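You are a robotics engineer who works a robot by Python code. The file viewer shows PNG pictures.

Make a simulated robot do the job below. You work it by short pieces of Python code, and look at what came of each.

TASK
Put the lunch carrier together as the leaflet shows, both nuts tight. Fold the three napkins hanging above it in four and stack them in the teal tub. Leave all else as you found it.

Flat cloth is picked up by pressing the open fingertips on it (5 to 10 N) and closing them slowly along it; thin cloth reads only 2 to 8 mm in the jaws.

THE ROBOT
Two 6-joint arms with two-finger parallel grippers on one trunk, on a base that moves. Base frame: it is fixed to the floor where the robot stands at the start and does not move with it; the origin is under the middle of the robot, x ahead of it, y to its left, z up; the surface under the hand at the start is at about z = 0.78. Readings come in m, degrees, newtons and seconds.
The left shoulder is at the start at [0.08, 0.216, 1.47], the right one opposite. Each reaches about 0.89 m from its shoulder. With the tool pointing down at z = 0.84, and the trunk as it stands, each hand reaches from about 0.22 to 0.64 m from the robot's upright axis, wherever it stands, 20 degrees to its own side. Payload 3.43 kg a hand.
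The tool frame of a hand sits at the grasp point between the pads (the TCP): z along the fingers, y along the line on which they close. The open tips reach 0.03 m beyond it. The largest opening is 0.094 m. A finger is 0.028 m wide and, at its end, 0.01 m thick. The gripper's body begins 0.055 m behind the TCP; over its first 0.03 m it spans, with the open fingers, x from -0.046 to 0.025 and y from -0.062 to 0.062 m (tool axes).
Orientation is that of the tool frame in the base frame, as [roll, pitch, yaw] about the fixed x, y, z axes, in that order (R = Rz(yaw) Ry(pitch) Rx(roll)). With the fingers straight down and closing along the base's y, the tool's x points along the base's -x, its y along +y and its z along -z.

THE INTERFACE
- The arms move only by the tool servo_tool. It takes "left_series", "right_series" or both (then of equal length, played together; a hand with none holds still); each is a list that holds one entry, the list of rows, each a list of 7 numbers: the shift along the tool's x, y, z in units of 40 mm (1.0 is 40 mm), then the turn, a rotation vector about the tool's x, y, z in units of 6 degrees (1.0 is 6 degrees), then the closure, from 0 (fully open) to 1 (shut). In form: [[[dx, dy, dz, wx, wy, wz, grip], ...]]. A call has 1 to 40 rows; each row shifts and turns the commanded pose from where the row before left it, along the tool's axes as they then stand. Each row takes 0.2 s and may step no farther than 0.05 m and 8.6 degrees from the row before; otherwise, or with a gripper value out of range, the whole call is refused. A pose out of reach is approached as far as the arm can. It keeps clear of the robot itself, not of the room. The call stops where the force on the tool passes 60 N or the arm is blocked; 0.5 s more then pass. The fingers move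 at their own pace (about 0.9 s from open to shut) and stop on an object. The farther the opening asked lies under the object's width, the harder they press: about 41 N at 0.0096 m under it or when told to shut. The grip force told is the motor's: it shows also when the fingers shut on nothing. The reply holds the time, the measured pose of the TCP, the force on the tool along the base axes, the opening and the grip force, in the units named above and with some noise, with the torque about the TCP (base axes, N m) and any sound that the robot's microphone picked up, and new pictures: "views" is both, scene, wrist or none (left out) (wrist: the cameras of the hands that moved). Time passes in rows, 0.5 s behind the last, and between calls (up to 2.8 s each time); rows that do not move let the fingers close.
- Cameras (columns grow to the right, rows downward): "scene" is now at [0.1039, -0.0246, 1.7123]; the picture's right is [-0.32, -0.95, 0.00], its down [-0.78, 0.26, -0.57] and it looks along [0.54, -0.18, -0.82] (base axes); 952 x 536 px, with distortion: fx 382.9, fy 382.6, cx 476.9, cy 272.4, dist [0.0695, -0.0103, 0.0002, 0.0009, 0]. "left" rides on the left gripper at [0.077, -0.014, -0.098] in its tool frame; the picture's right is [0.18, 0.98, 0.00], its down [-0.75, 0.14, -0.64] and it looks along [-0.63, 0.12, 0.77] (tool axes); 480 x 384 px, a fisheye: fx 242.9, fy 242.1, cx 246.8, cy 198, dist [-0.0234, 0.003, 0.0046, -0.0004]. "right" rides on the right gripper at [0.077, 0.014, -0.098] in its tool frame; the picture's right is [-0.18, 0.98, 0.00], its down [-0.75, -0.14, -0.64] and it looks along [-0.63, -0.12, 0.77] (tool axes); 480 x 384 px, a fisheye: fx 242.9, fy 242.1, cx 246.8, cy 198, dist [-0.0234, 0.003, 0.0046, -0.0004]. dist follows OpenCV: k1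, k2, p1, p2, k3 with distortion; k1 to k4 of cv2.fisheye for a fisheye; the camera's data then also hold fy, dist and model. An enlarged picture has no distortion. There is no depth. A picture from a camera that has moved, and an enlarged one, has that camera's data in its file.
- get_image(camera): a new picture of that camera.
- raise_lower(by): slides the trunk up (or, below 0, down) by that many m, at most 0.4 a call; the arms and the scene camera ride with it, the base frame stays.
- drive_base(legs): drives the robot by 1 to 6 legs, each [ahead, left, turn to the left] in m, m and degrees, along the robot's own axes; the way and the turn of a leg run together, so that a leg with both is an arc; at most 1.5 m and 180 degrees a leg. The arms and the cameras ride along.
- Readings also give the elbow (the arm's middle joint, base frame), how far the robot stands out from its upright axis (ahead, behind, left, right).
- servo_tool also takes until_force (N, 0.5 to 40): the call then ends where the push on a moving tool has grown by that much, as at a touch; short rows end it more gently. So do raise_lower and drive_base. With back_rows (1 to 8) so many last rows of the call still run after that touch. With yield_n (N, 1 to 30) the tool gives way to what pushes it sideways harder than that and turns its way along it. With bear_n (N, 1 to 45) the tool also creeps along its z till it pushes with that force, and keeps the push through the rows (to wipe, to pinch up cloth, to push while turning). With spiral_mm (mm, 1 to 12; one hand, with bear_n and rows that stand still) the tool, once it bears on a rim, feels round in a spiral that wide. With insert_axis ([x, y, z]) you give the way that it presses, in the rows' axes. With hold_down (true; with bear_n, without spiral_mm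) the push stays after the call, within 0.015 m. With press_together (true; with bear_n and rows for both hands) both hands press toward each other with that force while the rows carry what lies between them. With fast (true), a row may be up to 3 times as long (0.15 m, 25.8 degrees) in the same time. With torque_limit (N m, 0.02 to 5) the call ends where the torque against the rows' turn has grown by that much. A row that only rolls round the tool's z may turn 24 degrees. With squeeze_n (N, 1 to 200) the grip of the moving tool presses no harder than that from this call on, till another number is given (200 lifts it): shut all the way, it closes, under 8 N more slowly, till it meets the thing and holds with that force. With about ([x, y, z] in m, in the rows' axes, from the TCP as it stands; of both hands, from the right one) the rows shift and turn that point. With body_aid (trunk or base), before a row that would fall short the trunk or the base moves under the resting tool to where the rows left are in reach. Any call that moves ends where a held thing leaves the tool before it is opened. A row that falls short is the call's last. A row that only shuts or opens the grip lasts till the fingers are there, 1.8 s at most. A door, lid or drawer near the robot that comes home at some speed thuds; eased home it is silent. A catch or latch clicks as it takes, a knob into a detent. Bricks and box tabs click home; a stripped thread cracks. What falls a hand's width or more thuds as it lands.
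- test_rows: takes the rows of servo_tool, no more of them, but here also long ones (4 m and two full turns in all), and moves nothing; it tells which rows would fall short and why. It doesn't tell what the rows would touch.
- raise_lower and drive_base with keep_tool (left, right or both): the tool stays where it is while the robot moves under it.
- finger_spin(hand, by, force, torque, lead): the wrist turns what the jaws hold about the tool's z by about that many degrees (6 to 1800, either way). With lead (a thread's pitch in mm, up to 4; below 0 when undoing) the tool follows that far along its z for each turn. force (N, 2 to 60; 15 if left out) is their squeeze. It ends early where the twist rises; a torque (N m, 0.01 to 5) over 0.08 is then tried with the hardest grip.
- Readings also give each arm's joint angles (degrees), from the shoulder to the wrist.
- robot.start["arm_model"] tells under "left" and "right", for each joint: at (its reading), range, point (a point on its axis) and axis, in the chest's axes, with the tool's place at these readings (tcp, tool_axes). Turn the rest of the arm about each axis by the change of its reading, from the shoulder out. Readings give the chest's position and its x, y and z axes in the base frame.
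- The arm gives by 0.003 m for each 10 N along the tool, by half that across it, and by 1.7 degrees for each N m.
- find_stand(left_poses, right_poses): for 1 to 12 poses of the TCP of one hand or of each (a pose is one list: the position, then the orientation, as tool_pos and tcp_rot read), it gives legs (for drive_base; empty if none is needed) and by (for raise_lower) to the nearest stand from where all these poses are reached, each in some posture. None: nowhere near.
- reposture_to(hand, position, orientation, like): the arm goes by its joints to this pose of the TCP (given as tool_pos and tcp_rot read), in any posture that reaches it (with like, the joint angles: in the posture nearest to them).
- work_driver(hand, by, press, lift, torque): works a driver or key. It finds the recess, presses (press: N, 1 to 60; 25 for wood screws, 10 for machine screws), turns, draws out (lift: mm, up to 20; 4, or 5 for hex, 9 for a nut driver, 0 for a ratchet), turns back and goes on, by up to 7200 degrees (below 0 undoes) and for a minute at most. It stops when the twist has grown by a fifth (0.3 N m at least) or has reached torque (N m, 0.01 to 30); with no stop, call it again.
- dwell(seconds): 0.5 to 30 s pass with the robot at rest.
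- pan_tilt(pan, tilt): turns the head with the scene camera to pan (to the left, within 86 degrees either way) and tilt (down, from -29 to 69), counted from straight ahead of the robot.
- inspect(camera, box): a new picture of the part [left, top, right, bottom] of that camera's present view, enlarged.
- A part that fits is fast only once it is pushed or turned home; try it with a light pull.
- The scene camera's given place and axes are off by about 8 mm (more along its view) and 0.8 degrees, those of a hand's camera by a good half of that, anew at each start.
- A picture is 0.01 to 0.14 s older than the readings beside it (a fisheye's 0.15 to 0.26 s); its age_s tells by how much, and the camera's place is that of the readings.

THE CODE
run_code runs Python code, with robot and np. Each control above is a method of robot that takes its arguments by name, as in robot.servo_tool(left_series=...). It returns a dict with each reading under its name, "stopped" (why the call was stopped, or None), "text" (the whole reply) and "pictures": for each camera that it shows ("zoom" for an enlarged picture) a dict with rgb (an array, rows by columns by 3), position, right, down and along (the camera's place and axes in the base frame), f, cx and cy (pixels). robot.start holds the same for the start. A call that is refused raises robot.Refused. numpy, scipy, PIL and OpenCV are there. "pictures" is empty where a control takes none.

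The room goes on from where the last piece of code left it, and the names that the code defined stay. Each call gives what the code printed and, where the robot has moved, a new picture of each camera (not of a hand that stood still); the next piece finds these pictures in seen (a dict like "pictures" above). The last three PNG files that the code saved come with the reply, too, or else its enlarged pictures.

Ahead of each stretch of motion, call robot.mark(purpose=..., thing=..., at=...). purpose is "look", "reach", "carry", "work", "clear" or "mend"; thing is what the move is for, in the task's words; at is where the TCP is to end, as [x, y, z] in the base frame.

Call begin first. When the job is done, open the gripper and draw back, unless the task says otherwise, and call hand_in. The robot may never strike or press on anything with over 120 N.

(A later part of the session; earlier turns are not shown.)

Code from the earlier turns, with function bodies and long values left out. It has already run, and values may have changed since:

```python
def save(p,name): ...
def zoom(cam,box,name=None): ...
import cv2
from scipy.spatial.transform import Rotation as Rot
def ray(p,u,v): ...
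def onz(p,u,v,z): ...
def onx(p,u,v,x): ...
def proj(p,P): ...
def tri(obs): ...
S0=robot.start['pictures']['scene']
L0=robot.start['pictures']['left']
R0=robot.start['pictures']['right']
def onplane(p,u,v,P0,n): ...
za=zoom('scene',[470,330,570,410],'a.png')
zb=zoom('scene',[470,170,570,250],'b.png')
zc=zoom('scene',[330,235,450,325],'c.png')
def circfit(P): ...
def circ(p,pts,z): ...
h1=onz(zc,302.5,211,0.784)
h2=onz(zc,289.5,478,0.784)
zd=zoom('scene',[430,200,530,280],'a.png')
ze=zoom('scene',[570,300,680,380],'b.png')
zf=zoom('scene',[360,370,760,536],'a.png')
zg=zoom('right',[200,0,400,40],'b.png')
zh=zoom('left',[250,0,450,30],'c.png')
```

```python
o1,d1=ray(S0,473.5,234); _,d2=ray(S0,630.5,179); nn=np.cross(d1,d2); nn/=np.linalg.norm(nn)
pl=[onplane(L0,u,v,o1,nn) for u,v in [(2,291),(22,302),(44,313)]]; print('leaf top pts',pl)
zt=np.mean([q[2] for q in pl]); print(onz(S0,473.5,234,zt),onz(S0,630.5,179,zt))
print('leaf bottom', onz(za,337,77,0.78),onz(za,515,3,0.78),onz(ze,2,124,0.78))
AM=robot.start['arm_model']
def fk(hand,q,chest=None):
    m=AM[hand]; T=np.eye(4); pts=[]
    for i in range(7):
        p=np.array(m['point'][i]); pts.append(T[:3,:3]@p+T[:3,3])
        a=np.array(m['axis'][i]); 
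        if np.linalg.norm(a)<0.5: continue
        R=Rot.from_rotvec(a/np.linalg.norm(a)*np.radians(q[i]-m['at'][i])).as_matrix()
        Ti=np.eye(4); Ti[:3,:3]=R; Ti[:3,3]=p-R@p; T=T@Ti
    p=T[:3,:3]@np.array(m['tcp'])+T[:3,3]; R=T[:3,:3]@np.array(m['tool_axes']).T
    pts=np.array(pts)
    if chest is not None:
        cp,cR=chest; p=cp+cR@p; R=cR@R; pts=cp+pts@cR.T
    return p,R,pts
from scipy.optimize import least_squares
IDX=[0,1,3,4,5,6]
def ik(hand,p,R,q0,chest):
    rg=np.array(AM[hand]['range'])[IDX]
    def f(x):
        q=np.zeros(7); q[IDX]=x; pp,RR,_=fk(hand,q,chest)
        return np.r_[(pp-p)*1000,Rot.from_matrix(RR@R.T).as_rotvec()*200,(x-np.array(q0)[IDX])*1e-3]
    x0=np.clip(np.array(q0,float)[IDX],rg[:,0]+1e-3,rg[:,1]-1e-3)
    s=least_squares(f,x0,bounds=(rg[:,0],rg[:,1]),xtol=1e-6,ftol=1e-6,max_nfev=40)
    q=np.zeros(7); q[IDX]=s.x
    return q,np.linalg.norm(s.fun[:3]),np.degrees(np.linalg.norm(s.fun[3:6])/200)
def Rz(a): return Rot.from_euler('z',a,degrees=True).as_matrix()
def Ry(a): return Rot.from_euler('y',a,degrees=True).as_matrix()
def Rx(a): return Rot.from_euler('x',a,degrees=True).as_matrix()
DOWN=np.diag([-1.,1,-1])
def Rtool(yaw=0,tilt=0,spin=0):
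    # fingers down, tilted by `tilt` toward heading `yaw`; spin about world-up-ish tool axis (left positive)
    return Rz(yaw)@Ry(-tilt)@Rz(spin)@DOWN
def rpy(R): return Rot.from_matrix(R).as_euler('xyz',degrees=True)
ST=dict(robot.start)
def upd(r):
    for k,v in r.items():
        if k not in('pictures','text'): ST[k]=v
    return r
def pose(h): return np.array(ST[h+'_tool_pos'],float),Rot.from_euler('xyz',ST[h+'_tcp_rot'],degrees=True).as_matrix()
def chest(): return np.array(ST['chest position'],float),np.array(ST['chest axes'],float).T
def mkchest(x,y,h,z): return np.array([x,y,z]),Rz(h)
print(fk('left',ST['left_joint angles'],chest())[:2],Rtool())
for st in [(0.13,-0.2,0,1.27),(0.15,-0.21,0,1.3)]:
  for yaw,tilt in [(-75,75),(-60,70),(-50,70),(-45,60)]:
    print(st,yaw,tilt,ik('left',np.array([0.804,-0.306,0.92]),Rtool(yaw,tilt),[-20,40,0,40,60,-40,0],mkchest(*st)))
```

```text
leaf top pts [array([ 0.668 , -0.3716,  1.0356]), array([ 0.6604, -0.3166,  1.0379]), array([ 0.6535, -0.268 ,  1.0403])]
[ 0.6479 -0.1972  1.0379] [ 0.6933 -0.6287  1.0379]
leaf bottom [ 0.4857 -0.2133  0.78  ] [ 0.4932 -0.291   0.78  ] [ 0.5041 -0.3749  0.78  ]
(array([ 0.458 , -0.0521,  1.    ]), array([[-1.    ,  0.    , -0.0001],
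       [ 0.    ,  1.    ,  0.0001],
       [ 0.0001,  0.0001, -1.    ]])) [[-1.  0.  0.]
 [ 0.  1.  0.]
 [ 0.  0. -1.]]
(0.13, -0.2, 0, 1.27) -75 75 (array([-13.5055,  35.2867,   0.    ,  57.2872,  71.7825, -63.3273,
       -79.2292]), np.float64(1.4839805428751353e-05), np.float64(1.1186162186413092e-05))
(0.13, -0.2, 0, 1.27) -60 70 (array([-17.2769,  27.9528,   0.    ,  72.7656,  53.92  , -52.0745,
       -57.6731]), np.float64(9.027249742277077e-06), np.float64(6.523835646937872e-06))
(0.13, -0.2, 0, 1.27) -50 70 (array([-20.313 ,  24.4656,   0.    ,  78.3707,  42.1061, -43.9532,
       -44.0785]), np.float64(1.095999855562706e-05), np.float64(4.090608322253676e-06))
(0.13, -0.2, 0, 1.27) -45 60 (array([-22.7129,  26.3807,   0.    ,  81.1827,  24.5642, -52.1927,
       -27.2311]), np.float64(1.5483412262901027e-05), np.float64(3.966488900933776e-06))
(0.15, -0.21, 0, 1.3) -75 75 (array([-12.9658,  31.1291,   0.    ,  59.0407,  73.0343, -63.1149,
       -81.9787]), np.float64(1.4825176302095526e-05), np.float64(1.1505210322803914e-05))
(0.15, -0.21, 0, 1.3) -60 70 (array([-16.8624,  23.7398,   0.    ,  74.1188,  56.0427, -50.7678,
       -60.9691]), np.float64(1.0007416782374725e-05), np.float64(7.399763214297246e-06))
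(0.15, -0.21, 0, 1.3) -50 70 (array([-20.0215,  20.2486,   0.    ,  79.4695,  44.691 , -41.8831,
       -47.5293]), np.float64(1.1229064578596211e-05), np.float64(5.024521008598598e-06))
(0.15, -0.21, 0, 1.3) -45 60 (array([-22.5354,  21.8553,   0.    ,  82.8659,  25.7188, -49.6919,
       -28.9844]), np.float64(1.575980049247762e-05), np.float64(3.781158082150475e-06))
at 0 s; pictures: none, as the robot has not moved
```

```python
from scipy.spatial.transform import Slerp
GR={'left':0.0,'right':0.0}
def gval(opening): return float(np.clip(1-opening/0.094,0,1))
def sample_path(start,wps,v=0.04,w=7.0,blend=0.04,n=None,ease=True):
    """start=(p,R,g); wps: list of (p,R,g[,v]); returns list of (p,R,g), one for each row"""
    P=[np.array(start[0],float)]; Rs=[start[1]]; G=[start[2]]; V=[]
    for wp in wps:
        P.append(P[-1] if wp[0] is None else np.array(wp[0],float)); Rs.append(Rs[-1] if wp[1] is None else wp[1]); G.append(G[-1] if wp[2] is None else wp[2]); V.append(wp[3] if len(wp)>3 else v)
    P=np.array(P); ro=Rot.from_matrix(np.array(Rs))
    T=[0]
    for i in range(len(V)):
        T.append(T[-1]+max(np.linalg.norm(P[i+1]-P[i])/V[i],np.degrees((ro[i+1]*ro[i].inv()).magnitude())/w,0.3))
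    T=np.array(T); sl=Slerp(T,ro)
    def lin(t): 
        t=np.clip(t,0,T[-1]); return np.array([np.interp(t,T,P[:,k]) for k in range(3)])
    def pos(t):
        for i in range(1,len(T)-1):
            la=np.linalg.norm(P[i]-P[i-1]); lb=np.linalg.norm(P[i+1]-P[i])
            if la<1e-6 or lb<1e-6 or blend<=0: continue
            ta=(T[i]-T[i-1])*min(0.5,blend/la); tb=(T[i+1]-T[i])*min(0.5,blend/lb)
            if T[i]-ta<t<T[i]+tb:
                s=(t-T[i]+ta)/ta*0.5 if t<T[i] else 0.5+(t-T[i])/tb*0.5
                return (1-s)**2*lin(T[i]-ta)+2*s*(1-s)*P[i]+s*s*lin(T[i]+tb)
        return lin(t)
    N=n or max(1,int(np.ceil(T[-1]+(1.0 if ease else 0))))
    wt=np.ones(N)
    if ease and N>=3: wt[0]=wt[-1]=0.5
    ts=np.minimum(np.cumsum(wt)/wt.sum()*T[-1],T[-1])
    return [(pos(t),sl(t).as_matrix(),float(np.interp(t,T,G))) for t in ts]
def to_rows(start,path):
    p,R=start[0],start[1]; rows=[]
    for q,S,g in path:
        d=R.T@(q-p)/0.04; w=np.degrees(Rot.from_matrix(R.T@S).as_rotvec())/6
        rows.append([float(x) for x in (*d,*w,np.clip(g,0,1))]); p,R=q,S
    return rows
# --- clearance model
def seg_d(P,a,b):
    a=np.array(a,float);b=np.array(b,float);t=np.clip((P-a)@(b-a)/((b-a)@(b-a)),0,1); return np.linalg.norm(P-a-t[:,None]*(b-a),axis=1)
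def quad_d(P,o,a,b):
    o=np.array(o,float);a=np.array(a,float)-o;b=np.array(b,float)-o
    s=np.clip((P-o)@a/(a@a),0,1);t=np.clip((P-o)@b/(b@b),0,1); return np.linalg.norm(P-o-s[:,None]*a-t[:,None]*b,axis=1)
def cyl_d(P,c,r,z0,z1):
    dr=np.hypot(P[:,0]-c[0],P[:,1]-c[1])-r; dz=np.maximum(z0-P[:,2],P[:,2]-z1)
    return np.hypot(np.maximum(dr,0),np.maximum(dz,0))+np.minimum(np.maximum(dr,dz),0)
ENV={
 'table':lambda P:quad_d(P,(0.30,0.16,0.78),(0.897,0.19,0.78),(0.35,-0.80,0.78))*np.where((P[:,2]<0.78)&(P[:,0]>0.33),-1,1),
 'leaflet':lambda P:quad_d(P,(0.486,-0.213,0.78),(0.648,-0.197,1.04),(0.531,-0.645,0.78)),
 'rail':lambda P:seg_d(P,(0.768,0.18,1.25),(0.822,-0.765,1.25))-0.012,
 'napkins':lambda P:quad_d(P,(0.77,0.14,1.25),(0.77,0.14,1.125),(0.82,-0.74,1.25))-0.015,
 'wall':lambda P:(np.array([0.905,0.185,0])-P)@np.array([0.9986,0.053,0]),
 'wallR':lambda P:(P-np.array([0.338,-0.81,0]))@np.array([-0.053,0.9986,0]),
 'green':lambda P:cyl_d(P,(0.751,-0.047),0.062,0.78,0.832),
 'blue':lambda P:cyl_d(P,(0.445,0.005),0.062,0.78,0.832),
 'red':lambda P:cyl_d(P,(0.392,-0.244),0.062,0.78,0.832),
 'dish1':lambda P:cyl_d(P,(0.82,-0.204),0.056,0.78,0.808),
 'dish2':lambda P:cyl_d(P,(0.42,-0.54),0.056,0.78,0.808),
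 'handle':lambda P:seg_d(P,(0.785,0.102,0.81),(0.715,0.116,0.81))-0.01,
 'tub':lambda P:quad_d(P,(0.31,-0.58,0.815),(0.32,-0.80,0.815),(0.0,-0.595,0.815)),
}
def hand_pts(h,g):
    op=0.094*(1-g)/2; pts=[]
    for s in(-1,1):
        for z,th in((0.03,0.01),(0.0,0.014),(-0.03,0.018),(-0.055,0.022)):
            for x in(-0.014,0.014):
                pts+= [(x,s*op,z,0),(x,s*(op+th),z,0)]
    for z in(-0.055,-0.085,-0.115):
        for x in(-0.046,-0.01,0.025):
            for y in(-0.062,-0.03,0,0.03,0.062): pts.append((x,y,z,0))
    cy=-0.014 if h=='left' else 0.014
    pts+=[(0.084,cy,-0.106,0.022),(0.06,cy,-0.13,0.01),(0,0,-0.14,0.042),(0,0,-0.17,0.042)]
    return np.array(pts)
def body_pts(h,q,g,ch):
    p,R,J=fk(h,q,ch); hp=hand_pts(h,g); P=[np.c_[p+hp[:,:3]@R.T,hp[:,3]]]; lab=['hand']*len(hp)
    for a,b,r,nm in((J[1],J[3],0.055,'upper'),(J[3],J[4],0.055,'elbow'),(J[4],J[5],0.043,'fore')):
        t=np.linspace(0,1,10)[:,None]; P.append(np.c_[a+t*(b-a),np.full(10,r)]); lab+=[nm]*10
    return np.vstack(P),lab
def check(h,path,q0=None,ch=None,skip=(),thr=0.04,load=None,verbose=True):
    q=np.array(ST[h+'_joint angles'] if q0 is None else q0,float); ch=ch or chest(); worst={}; err=(0,0,0); qs=[]; jump=0
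    for i,(p,R,g) in enumerate(path):
        qn,e1,e2=ik(h,p,R,q,ch); jump=max(jump,np.abs(qn-q).max()); q=qn; qs.append(q)
        if e1+e2>err[0]+err[1]: err=(e1,e2,i)
        B,lab=body_pts(h,q,g,ch)
        if load is not None: B=np.vstack([B,np.c_[p+load[:,:3]@R.T,load[:,3]]]); lab=lab+['load']*len(load)
        for k,f in ENV.items():
            if k in skip: continue
            d=f(B[:,:3])-B[:,3]; j=d.argmin()
            if d[j]<worst.get(k,(9,))[0]: worst[k]=(round(float(d[j]),3),lab[j],i)
    if verbose: print(h,'n',len(path),'ikerr %.1fmm %.1fdeg @%d'%err,'jump %.0f'%jump,'qend',np.round(q).astype(int).tolist(),{k:v for k,v in worst.items() if v[0]<thr})
    return qs
def show(r,hands=('left','right')):
    print('t',r.get('t'),'stopped',r.get('stopped'))
    for h in hands:
        if h+'_tool_pos' in r: print(' ',h,r[h+'_tool_pos'],r[h+'_tcp_rot'],'F',r[h+'_wrist_force'],'T',r[h+'_torque'],'gap',r[h+'_finger_gap'],r[h+'_finger_force'])
    known=('t:','left_','right_','trunk travel','robot x','stands out','chest','head pan')
    for l in r['text'].split('\n'):
        if not l.startswith(known): print('  |',l)
def cur(h): p,R=pose(h); return (p,R,GR[h])
def plans(left=None,right=None,**kw):
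    W={h:w for h,w in(('left',left),('right',right)) if w}
    P={h:sample_path(cur(h),w,**kw) for h,w in W.items()}
    if len(P)==2:
        N=max(len(x) for x in P.values()); kw2=dict(kw); kw2['n']=N
        P={h:sample_path(cur(h),w,**kw2) for h,w in W.items()}
    return P
def run(P,**opt):
    rows={h:to_rows(cur(h),p) for h,p in P.items()}; N=len(next(iter(rows.values())))
    for a in range(0,N,40):
        r=upd(robot.servo_tool(**{h+'_series':[x[a:a+40]] for h,x in rows.items()},**opt))
        for h,x in rows.items(): GR[h]=x[a:a+40][-1][6]
        show(r,tuple(rows))
        if r['stopped']: break
    return r
for st in [(0.14,-0.228,0,1.47),(0.14,-0.228,0,1.40),(0.14,-0.228,0,1.33)]:
  for yaw,tilt in [(-70,72),(-60,70),(-65,60)]:
    print(st,yaw,tilt,end=' ');check('left',[(np.array([0.804,-0.306,0.92]),Rtool(yaw,tilt,180),0.5)],q0=[-20,40,0,40,60,-40,100],ch=mkchest(*st),thr=0.08)
```

```text
(0.14, -0.228, 0, 1.47) -70 72 left n 1 ikerr 21.7mm 4.8deg @0 jump 41 qend [-13, 42, 0, 12, 93, -48, 59] {'leaflet': (0.039, 'fore', 0), 'napkins': (0.039, 'hand', 0)}
(0.14, -0.228, 0, 1.47) -60 70 left n 1 ikerr 8.2mm 1.6deg @0 jump 43 qend [-15, 41, 0, 12, 100, -41, 57] {'leaflet': (0.025, 'fore', 0), 'napkins': (0.048, 'hand', 0)}
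(0.14, -0.228, 0, 1.47) -65 60 left n 1 ikerr 4.8mm 0.9deg @0 jump 28 qend [-15, 44, 0, 12, 81, -41, 72] {'leaflet': (0.03, 'fore', 0), 'napkins': (0.039, 'hand', 0)}
(0.14, -0.228, 0, 1.4) -70 72 left n 1 ikerr 0.0mm 0.0deg @0 jump 23 qend [-12, 37, 0, 32, 82, -54, 77] {'leaflet': (0.052, 'fore', 0), 'napkins': (0.055, 'hand', 0)}
(0.14, -0.228, 0, 1.4) -60 70 left n 1 ikerr 0.0mm 0.0deg @0 jump 15 qend [-15, 28, 0, 49, 75, -44, 92] {'leaflet': (0.035, 'fore', 0), 'napkins': (0.053, 'hand', 0)}
(0.14, -0.228, 0, 1.4) -65 60 left n 1 ikerr 0.0mm 0.0deg @0 jump 11 qend [-15, 31, 0, 50, 59, -51, 103] {'leaflet': (0.028, 'fore', 0), 'napkins': (0.042, 'hand', 0)}
(0.14, -0.228, 0, 1.33) -70 72 left n 1 ikerr 0.0mm 0.0deg @0 jump 19 qend [-12, 30, 0, 57, 71, -59, 98] {'leaflet': (0.056, 'fore', 0), 'napkins': (0.055, 'hand', 0)}
(0.14, -0.228, 0, 1.33) -60 70 left n 1 ikerr 0.0mm 0.0deg @0 jump 27 qend [-15, 25, 0, 67, 61, -50, 111] {'leaflet': (0.038, 'fore', 0), 'napkins': (0.053, 'hand', 0)}
(0.14, -0.228, 0, 1.33) -65 60 left n 1 ikerr 0.0mm 0.0deg @0 jump 27 qend [-15, 29, 0, 67, 51, -60, 117] {'leaflet': (0.031, 'fore', 0), 'napkins': (0.042, 'hand', 0)}
at 0 s; pictures: none, as the robot has not moved
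```

```python
RF=Rtool(-70,72,180)
P=plans(left=[((0.52,0.20,1.10),RF,gval(0.05))])
qs=check('left',P['left'],thr=0.1)
print(np.round(qs[::3]))
print(robot.test_rows(left_series=[to_rows(cur('left'),P['left'])])['text'])
q=qs[-1]
for s in np.linspace(0,1,4):
    ch=mkchest(0.14*s,-0.228*s,0,1.47)
    for h,qq in(('left',q),('right',ST['right_joint angles'])):
        p,R,_=fk(h,qq,ch); check(h,[(p,R,0)],q0=qq,ch=ch,thr=0.1)
ch=mkchest(0.14,-0.228,0,1.37)
for h,qq in(('left',q),('right',ST['right_joint angles'])):
    p,R,_=fk(h,qq,ch); print(p); check(h,[(p,R,0)],q0=qq,ch=ch,thr=0.1)
```

```text
left n 19 ikerr 0.0mm 0.0deg @1 jump 5 qend [24, 9, 0, 96, 74, -98, 103] {}
[[ -33.   18.    0.   91.    2. -109.   37.]
 [ -22.   17.    0.   95.   17. -112.   47.]
 [ -11.   15.    0.   97.   32. -113.   57.]
 [   0.   14.    0.   97.   45. -111.   68.]
 [  10.   12.    0.   96.   57. -108.   80.]
 [  18.   11.    0.   96.   67. -104.   92.]
 [  24.    9.    0.   96.   74.  -98.  103.]]
every row is in reach
left n 1 ikerr 0.0mm 0.0deg @0 jump 0 qend [24, 9, 0, 96, 74, -98, 103] {}
right n 1 ikerr 0.0mm 0.0deg @0 jump 0 qend [20, -10, 0, 125, 0, -114, -20] {}
left n 1 ikerr 0.0mm 0.0deg @0 jump 0 qend [24, 9, 0, 96, 74, -98, 103] {}
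right n 1 ikerr 0.0mm 0.0deg @0 jump 0 qend [20, -10, 0, 125, 0, -114, -20] {}
left n 1 ikerr 0.0mm 0.0deg @0 jump 0 qend [24, 9, 0, 96, 74, -98, 103] {'napkins': (0.085, 'hand', 0)}
right n 1 ikerr 0.0mm 0.0deg @0 jump 0 qend [20, -10, 0, 125, 0, -114, -20] {}
left n 1 ikerr 0.0mm 0.0deg @0 jump 0 qend [24, 9, 0, 96, 74, -98, 103] {'rail': (0.099, 'hand', 0), 'napkins': (0.044, 'hand', 0)}
right n 1 ikerr 0.0mm 0.0deg @0 jump 0 qend [20, -10, 0, 125, 0, -114, -20] {}
[ 0.6599 -0.0279  1.0003]
left n 1 ikerr 0.0mm 0.0deg @0 jump 0 qend [24, 9, 0, 96, 74, -98, 103] {'napkins': (0.091, 'hand', 0)}
[ 0.4786 -0.5393  0.9001]
right n 1 ikerr 0.0mm 0.0deg @0 jump 0 qend [20, -10, 0, 125, 0, -114, -20] {'table': (0.09, 'hand', 0), 'leaflet': (0.066, 'hand', 0), 'dish2': (0.063, 'hand', 0)}
at 0 s; pictures: scene
```

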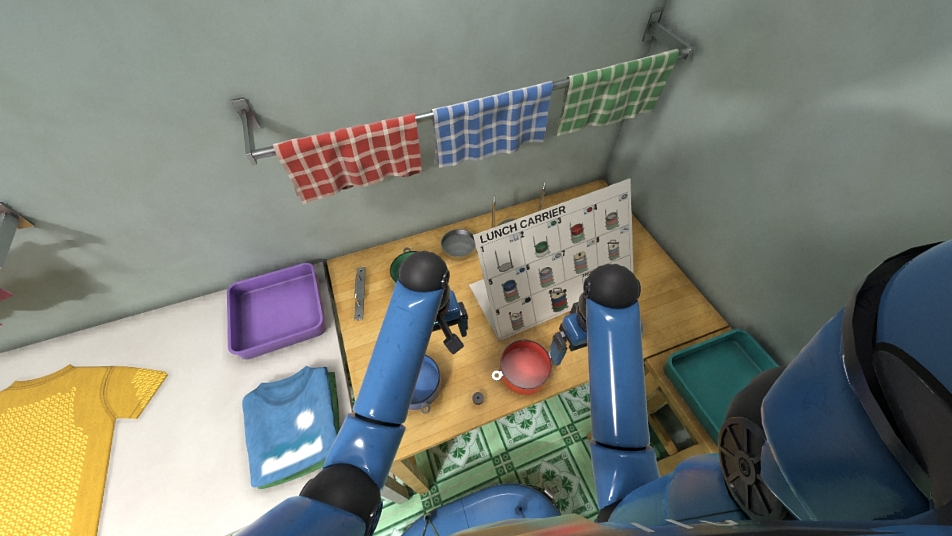

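```python
N0={'red':zoom('scene',[225,90,445,214]),'blue':zoom('scene',[410,70,580,175]),'green':zoom('scene',[540,5,705,145])}
robot.mark(purpose='reach',thing='lunch carrier frame',at=[0.804,-0.306,0.92])
r=run(P)
S1=robot.get_image(camera='scene')['pictures']['scene']; L1=robot.get_image(camera='left')['pictures']['left']
save(N0['red'],'a.png');save(N0['blue'],'b.png');save(N0['green'],'c.png')
```

```text
t 4.2 stopped None
  left [0.5196, 0.2006, 1.1002] [179.3, -72.0, -69.1] F [-1.1, -0.3, 1.4] T [0.06, -0.16, 0.32] gap 0.051 0.1
  | left joints allow a turn about the tool's z of: [270.0, -70.0]
at 4 s; pictures: scene, left, a.png, b.png, c.png
```

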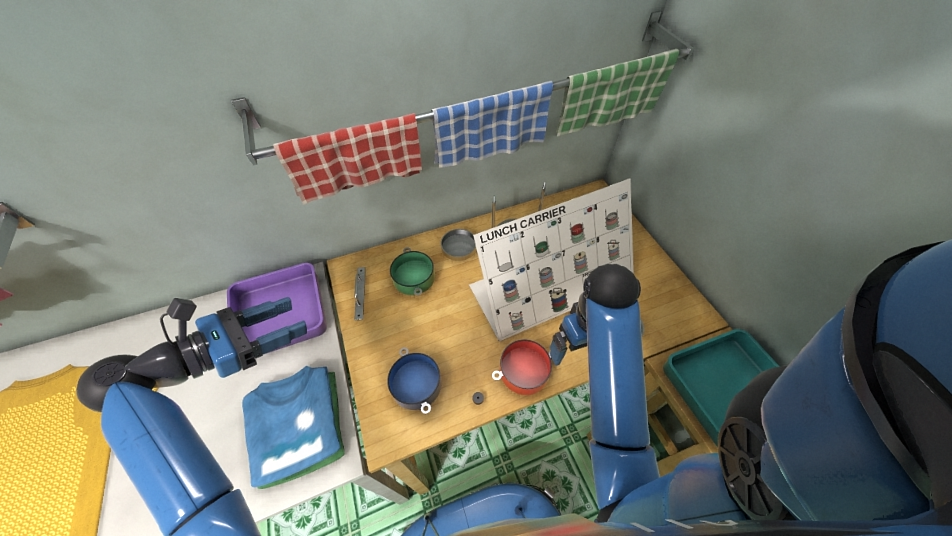

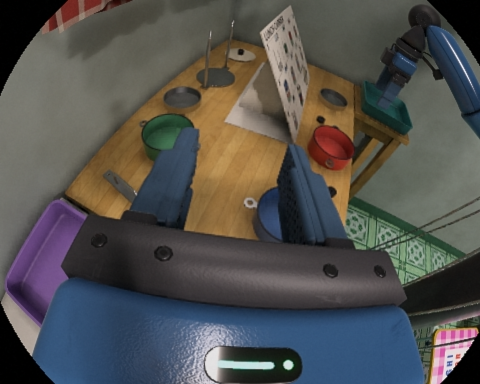

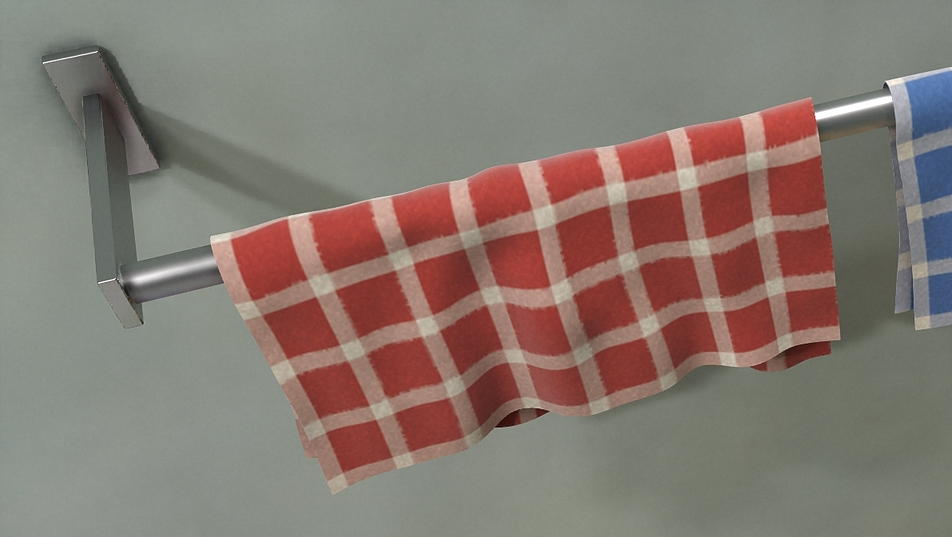

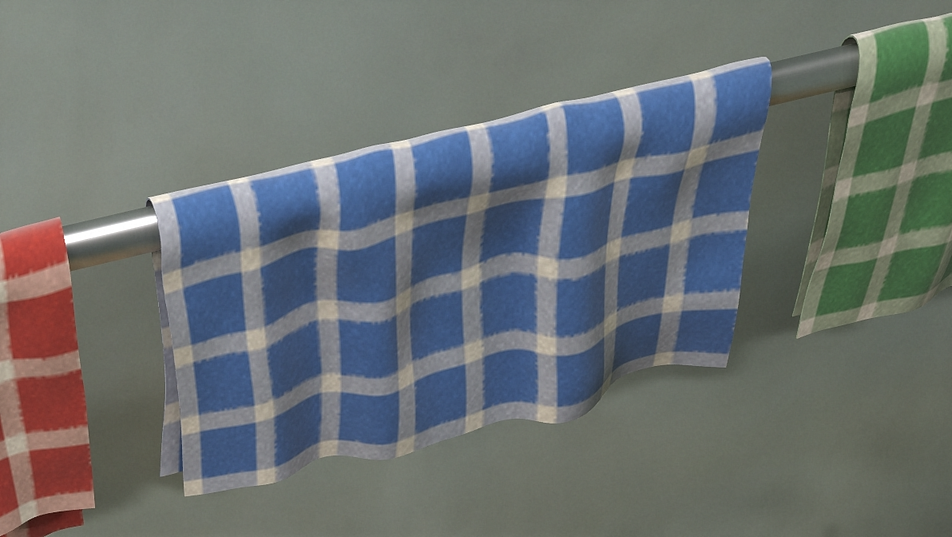

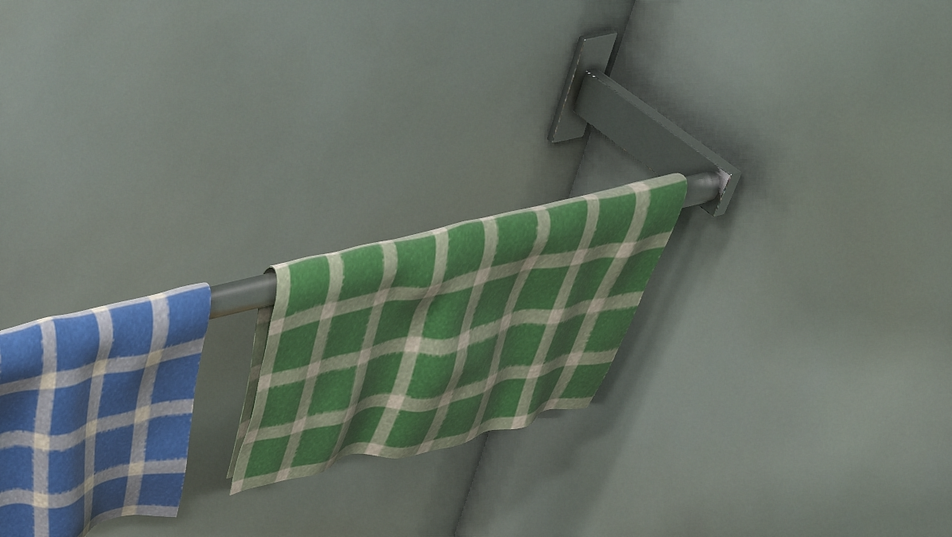

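```python
z1g=zoom('scene',[380,240,450,305]); z1b=zoom('scene',[380,340,450,420])
l1a=zoom('left',[180,0,320,140],'a.png')
l1b=zoom('left',[130,70,220,160],'b.png')
l1c=zoom('left',[380,160,480,380],'c.png')
print(l1a['f'],l1a['along'],L1['along'])
```

```text
533.0 [ 0.07   -0.5444 -0.8359] [ 0.07   -0.5444 -0.8359]
at 4 s; pictures: a.png, b.png, c.png
```

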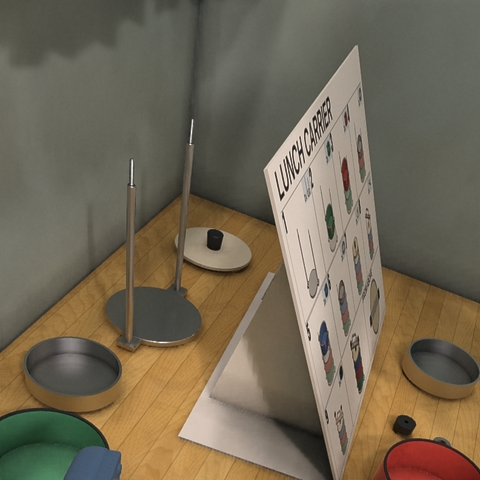

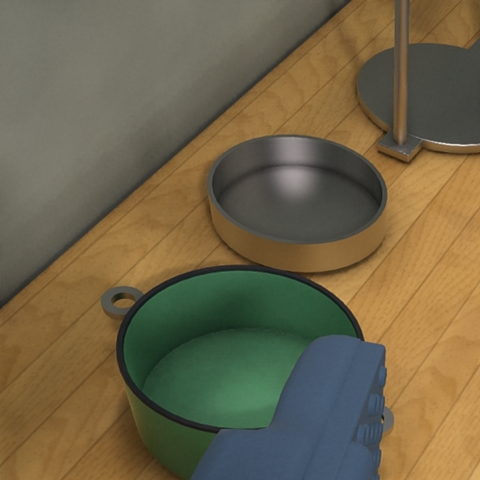

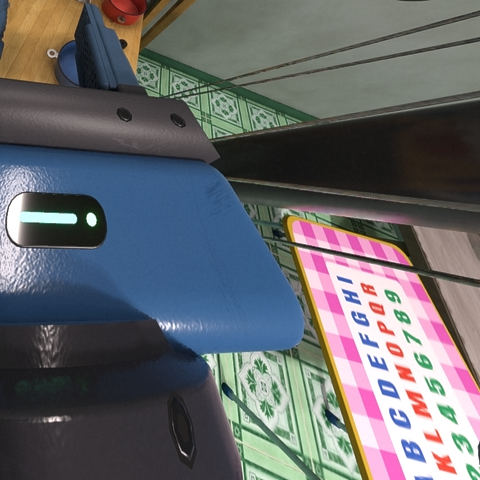

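```python
print('tipL',tri([(zb,303,171),(l1a,132,159)]))
print('tipR',tri([(zb,641,79),(l1a,193,120)]))
print('shoulderL',tri([(zb,302,212),(l1a,131.5,185)]))
print('leaf TL',tri([(zd,430,234),(l1a,265,169)]))
print('leaf TR',tri([(S0,630.5,179),(l1a,356,45)]))
print('leaf foot',tri([(S0,470,285),(l1a,179,436)]),onz(l1a,270,272,0.78))
print('green ear',tri([(zc,573,91),(l1b,122,300)]))
print('rod foot',onz(l1a,129,343,0.786),onz(l1a,179,291,0.786))
print('lid',circ(l1a,[(175,240),(251,258),(228,270),(200,263),(200,226),(235,235)],0.79),onz(l1a,215,233,0.81))
print('dish1',circ(l1b,[(208,185),(387,195),(295,134),(305,244),(240,228),(360,228)],0.806))
print('dish2',circ(l1a,[(404,352),(440,338),(450,386),(415,370),(478,360)],0.806))
print('nut2',onz(l1a,404,421,0.792))
save(z1g,'a.png');save(z1b,'b.png')
l1d=zoom('left',[215,35,270,75],'c.png')
```

```text
tipL (array([ 0.8176, -0.3092,  0.974 ]), [0.005355553793381131, 0.005355553793380887])
tipR (array([ 0.8233, -0.461 ,  0.9741]), [0.004988928126316791, 0.004988928126317011])
shoulderL (array([ 0.8172, -0.3094,  0.952 ]), [0.005893407942283062, 0.005893407942282799])
leaf TL (array([ 0.6466, -0.1943,  1.0451]), [0.005412425077555175, 0.005412425077555446])
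leaf TR (array([ 0.6958, -0.6252,  1.0459]), [0.007147165718332667, 0.007147165718332657])
leaf foot (array([ 0.6876, -0.1967,  0.7736]), [0.0061865619079783715, 0.0061865619079784885]) [ 0.7414 -0.627   0.78  ]
green ear (array([ 0.8372, -0.0474,  0.8158]), [0.005998077019735827, 0.005998077019735837])
rod foot [ 0.8191 -0.3066  0.786 ] [ 0.8244 -0.4624  0.786 ]
lid (array([ 0.8356, -0.6107]), np.float64(0.06355995351968577), np.float64(0.00342097205278509)) [ 0.837  -0.6091  0.81  ]
dish1 (array([ 0.8336, -0.2015]), np.float64(0.05420012878503534), np.float64(0.0019150753329420511))
dish2 (array([ 0.4374, -0.5293]), np.float64(0.06017468041746596), np.float64(0.0017363723020231425))
nut2 [ 0.4572 -0.3789  0.792 ]
at 4 s; pictures: a.png, b.png, c.png
```

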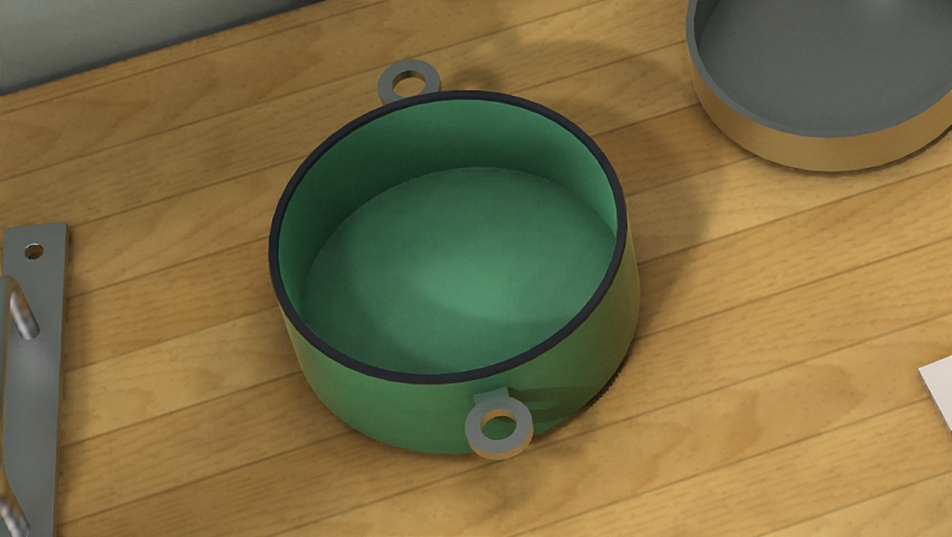

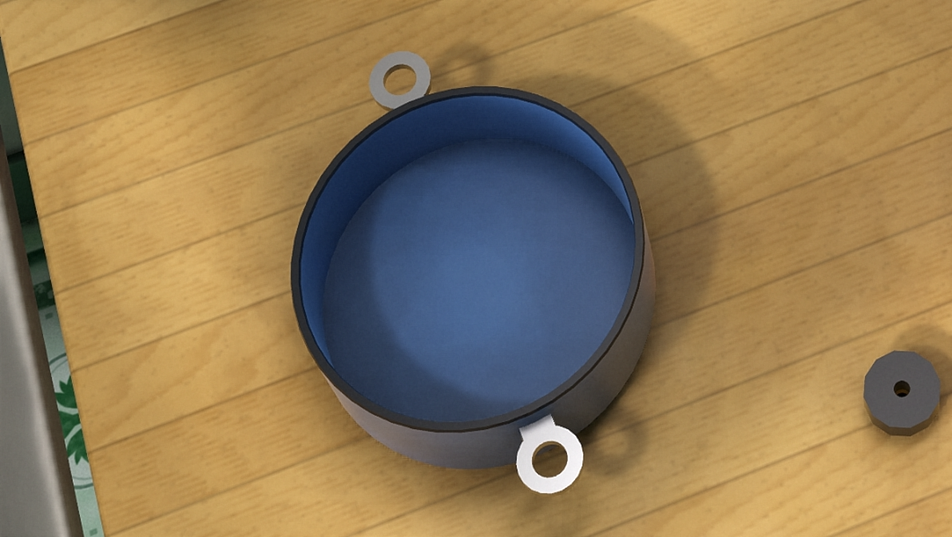

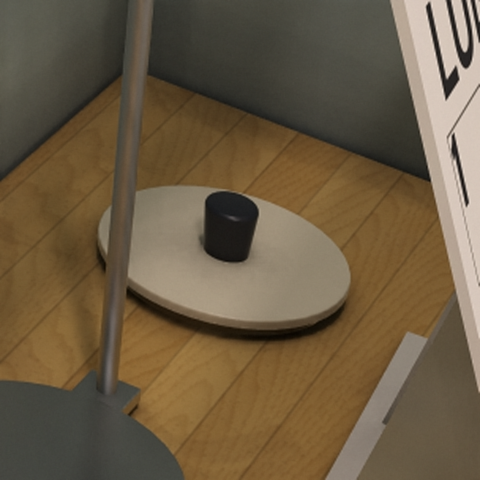

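```python
print('column',[onplane(l1c,u,v,np.array([0,-0.02,0]),np.array([0,1.,0])) for u,v in [(215,142),(350,117),(480,92)]])
def overlay(p,P,name=None,col=(255,0,0),rad=2,img=None):
    im=np.ascontiguousarray(p['rgb'].copy()) if img is None else img
    for u,v in proj(p,P):
        if np.isfinite(u) and abs(u)<5000 and abs(v)<5000: cv2.circle(im,(int(round(u*16)),int(round(v*16))),int(rad*16),col,-1,cv2.LINE_AA,4)
    if name: save(im,name)
    return im
h1=zoom('scene',[70,280,320,430]); 
B,_=body_pts('left',ST['left_joint angles'],GR['left'],chest()); overlay(h1,B[:,:3],'a.png')
h2=zoom('left',[365,0,465,110]); B,_=body_pts('right',ST['right_joint angles'],0,chest()); overlay(h2,B[:,:3],'b.png',rad=1.5)
h3=zoom('left',[0,0,160,60],'c.png')
print(h1['f'],h2['f'])
```

```text
column [array([ 0.0268, -0.02  ,  0.6895]), array([ 0.039, -0.02 ,  0.958]), array([ 0.0458, -0.02  ,  1.0699])]
1394.4 278.4
at 4 s; pictures: a.png, b.png, c.png
```

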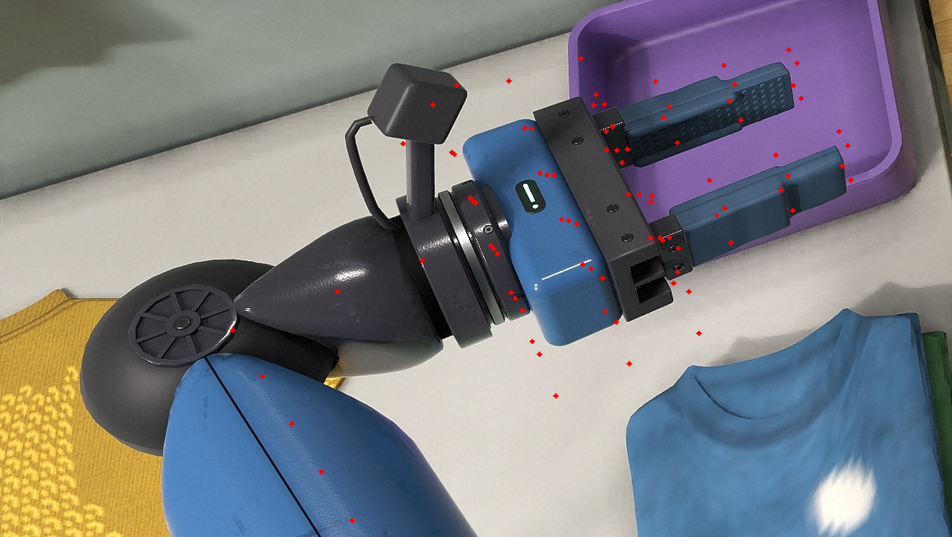

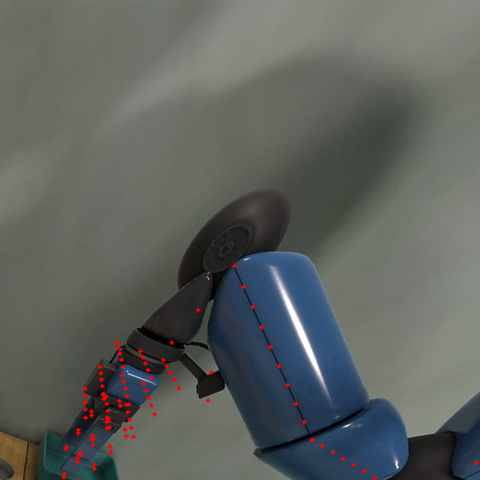

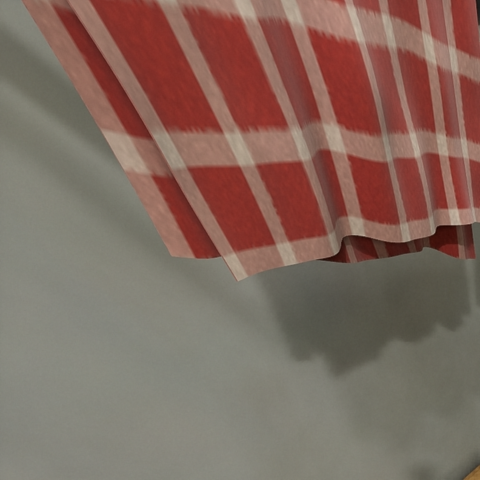

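```python
print('red front corner',tri([(N0['red'],332,493),(h3,239,280)]),'back',tri([(N0['red'],303,456),(h3,171,257)]))
print('back right',tri([(N0['red'],830,353),(h3,474,258)]))
r=upd(robot.drive_base(legs=[[0.07,-0.228,0],[0.08,0,0]])); show(r); print(r['robot x, y, heading'],r['chest position'])
r=upd(robot.raise_lower(by=-0.10)); show(r); print(r['chest position'])
```

```text
red front corner (array([0.7607, 0.1383, 1.1315]), [0.002765253934754147, 0.0027652539347541457]) back (array([0.7864, 0.1487, 1.1346]), [0.002248292409656612, 0.00224829240965667])
back right (array([ 0.8054, -0.1149,  1.1145]), [0.004979903251175195, 0.004979903251175258])
t 7.5 stopped None
  left [0.6693, -0.0307, 1.0996] [179.5, -72.0, -69.5] F [-1.3, -1.0, 2.5] T [0.28, -0.01, 0.44] gap 0.051 0.0
  right [0.4891, -0.5423, 0.9997] [-180.0, 0.0, 180.0] F [0.5, -0.8, 0.1] T [0.09, 0.12, 0.02] gap 0.0939 0.1
[0.1487, -0.2281, -0.2] [0.1503, -0.2306, 1.4697]
t 9.3 stopped None
  left [0.6685, -0.0309, 1.0004] [179.7, -71.9, -69.6] F [-1.1, -2.1, 2.8] T [0.36, 0.1, 0.33] gap 0.051 0.1
  right [0.4887, -0.5426, 0.9005] [-180.0, 0.1, 180.0] F [2.2, -1.3, -0.3] T [0.19, 0.27, 0.01] gap 0.0939 0.1
[0.1492, -0.2311, 1.3697]
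at 9 s; pictures: scene, right, left
```

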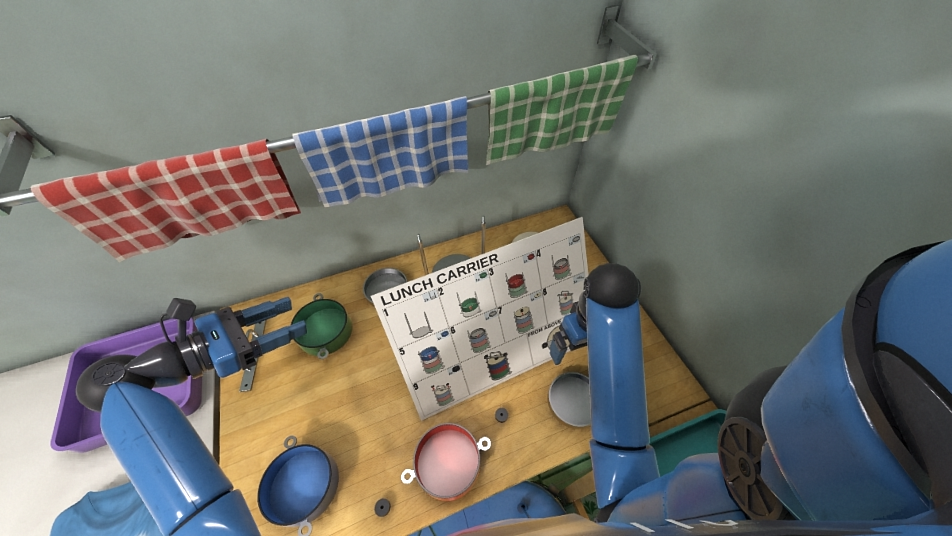

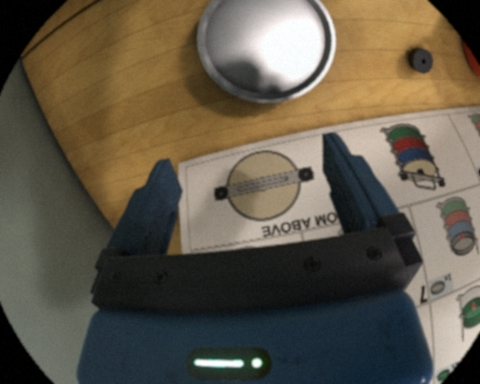

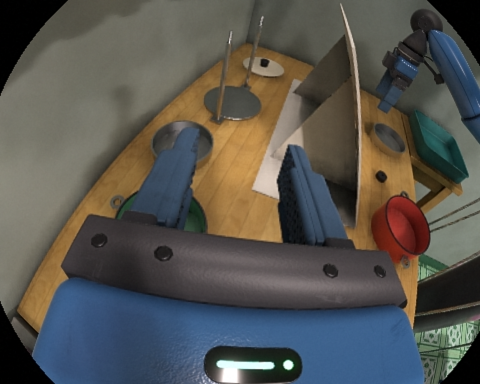

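```python
S2=seen['scene'];L2=seen['left'];R2=seen['right']
s2a=zoom('scene',[365,405,525,525],'a.png')
s2b=zoom('scene',[355,205,515,305],'b.png')
s2c=zoom('scene',[220,285,380,400],'c.png')
s2d=zoom('scene',[230,430,390,535])
s2e=zoom('scene',[470,190,630,290])
```

```text
at 9 s; pictures: a.png, b.png, c.png
```

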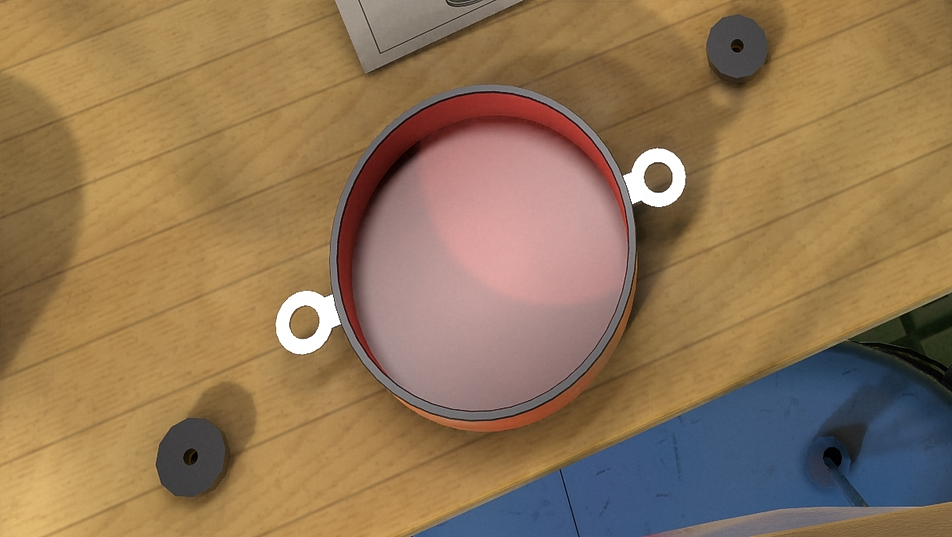

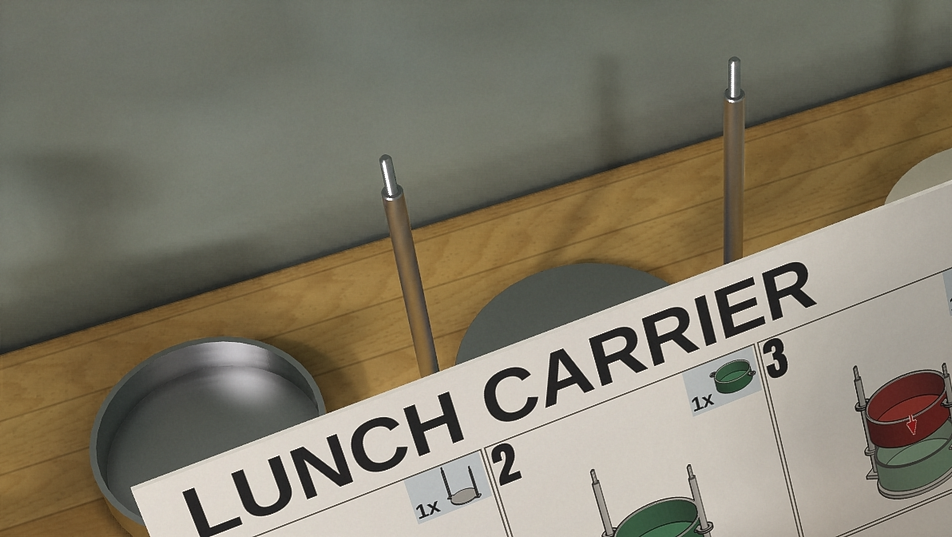

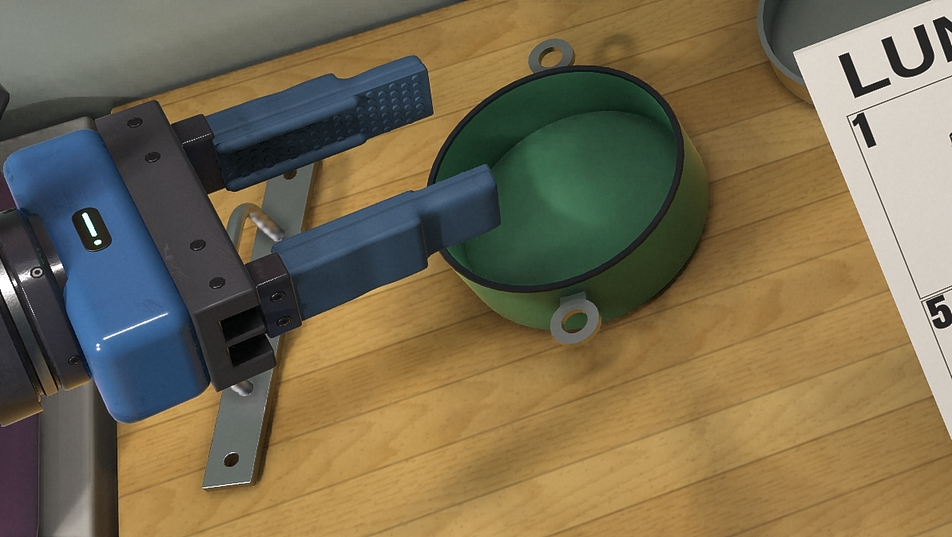

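```python
save(s2d,'a.png')
l2a=zoom('left',[200,10,295,125],'b.png')
l2b=zoom('left',[360,165,440,275],'c.png')
```

```text
at 9 s; pictures: a.png, b.png, c.png
```

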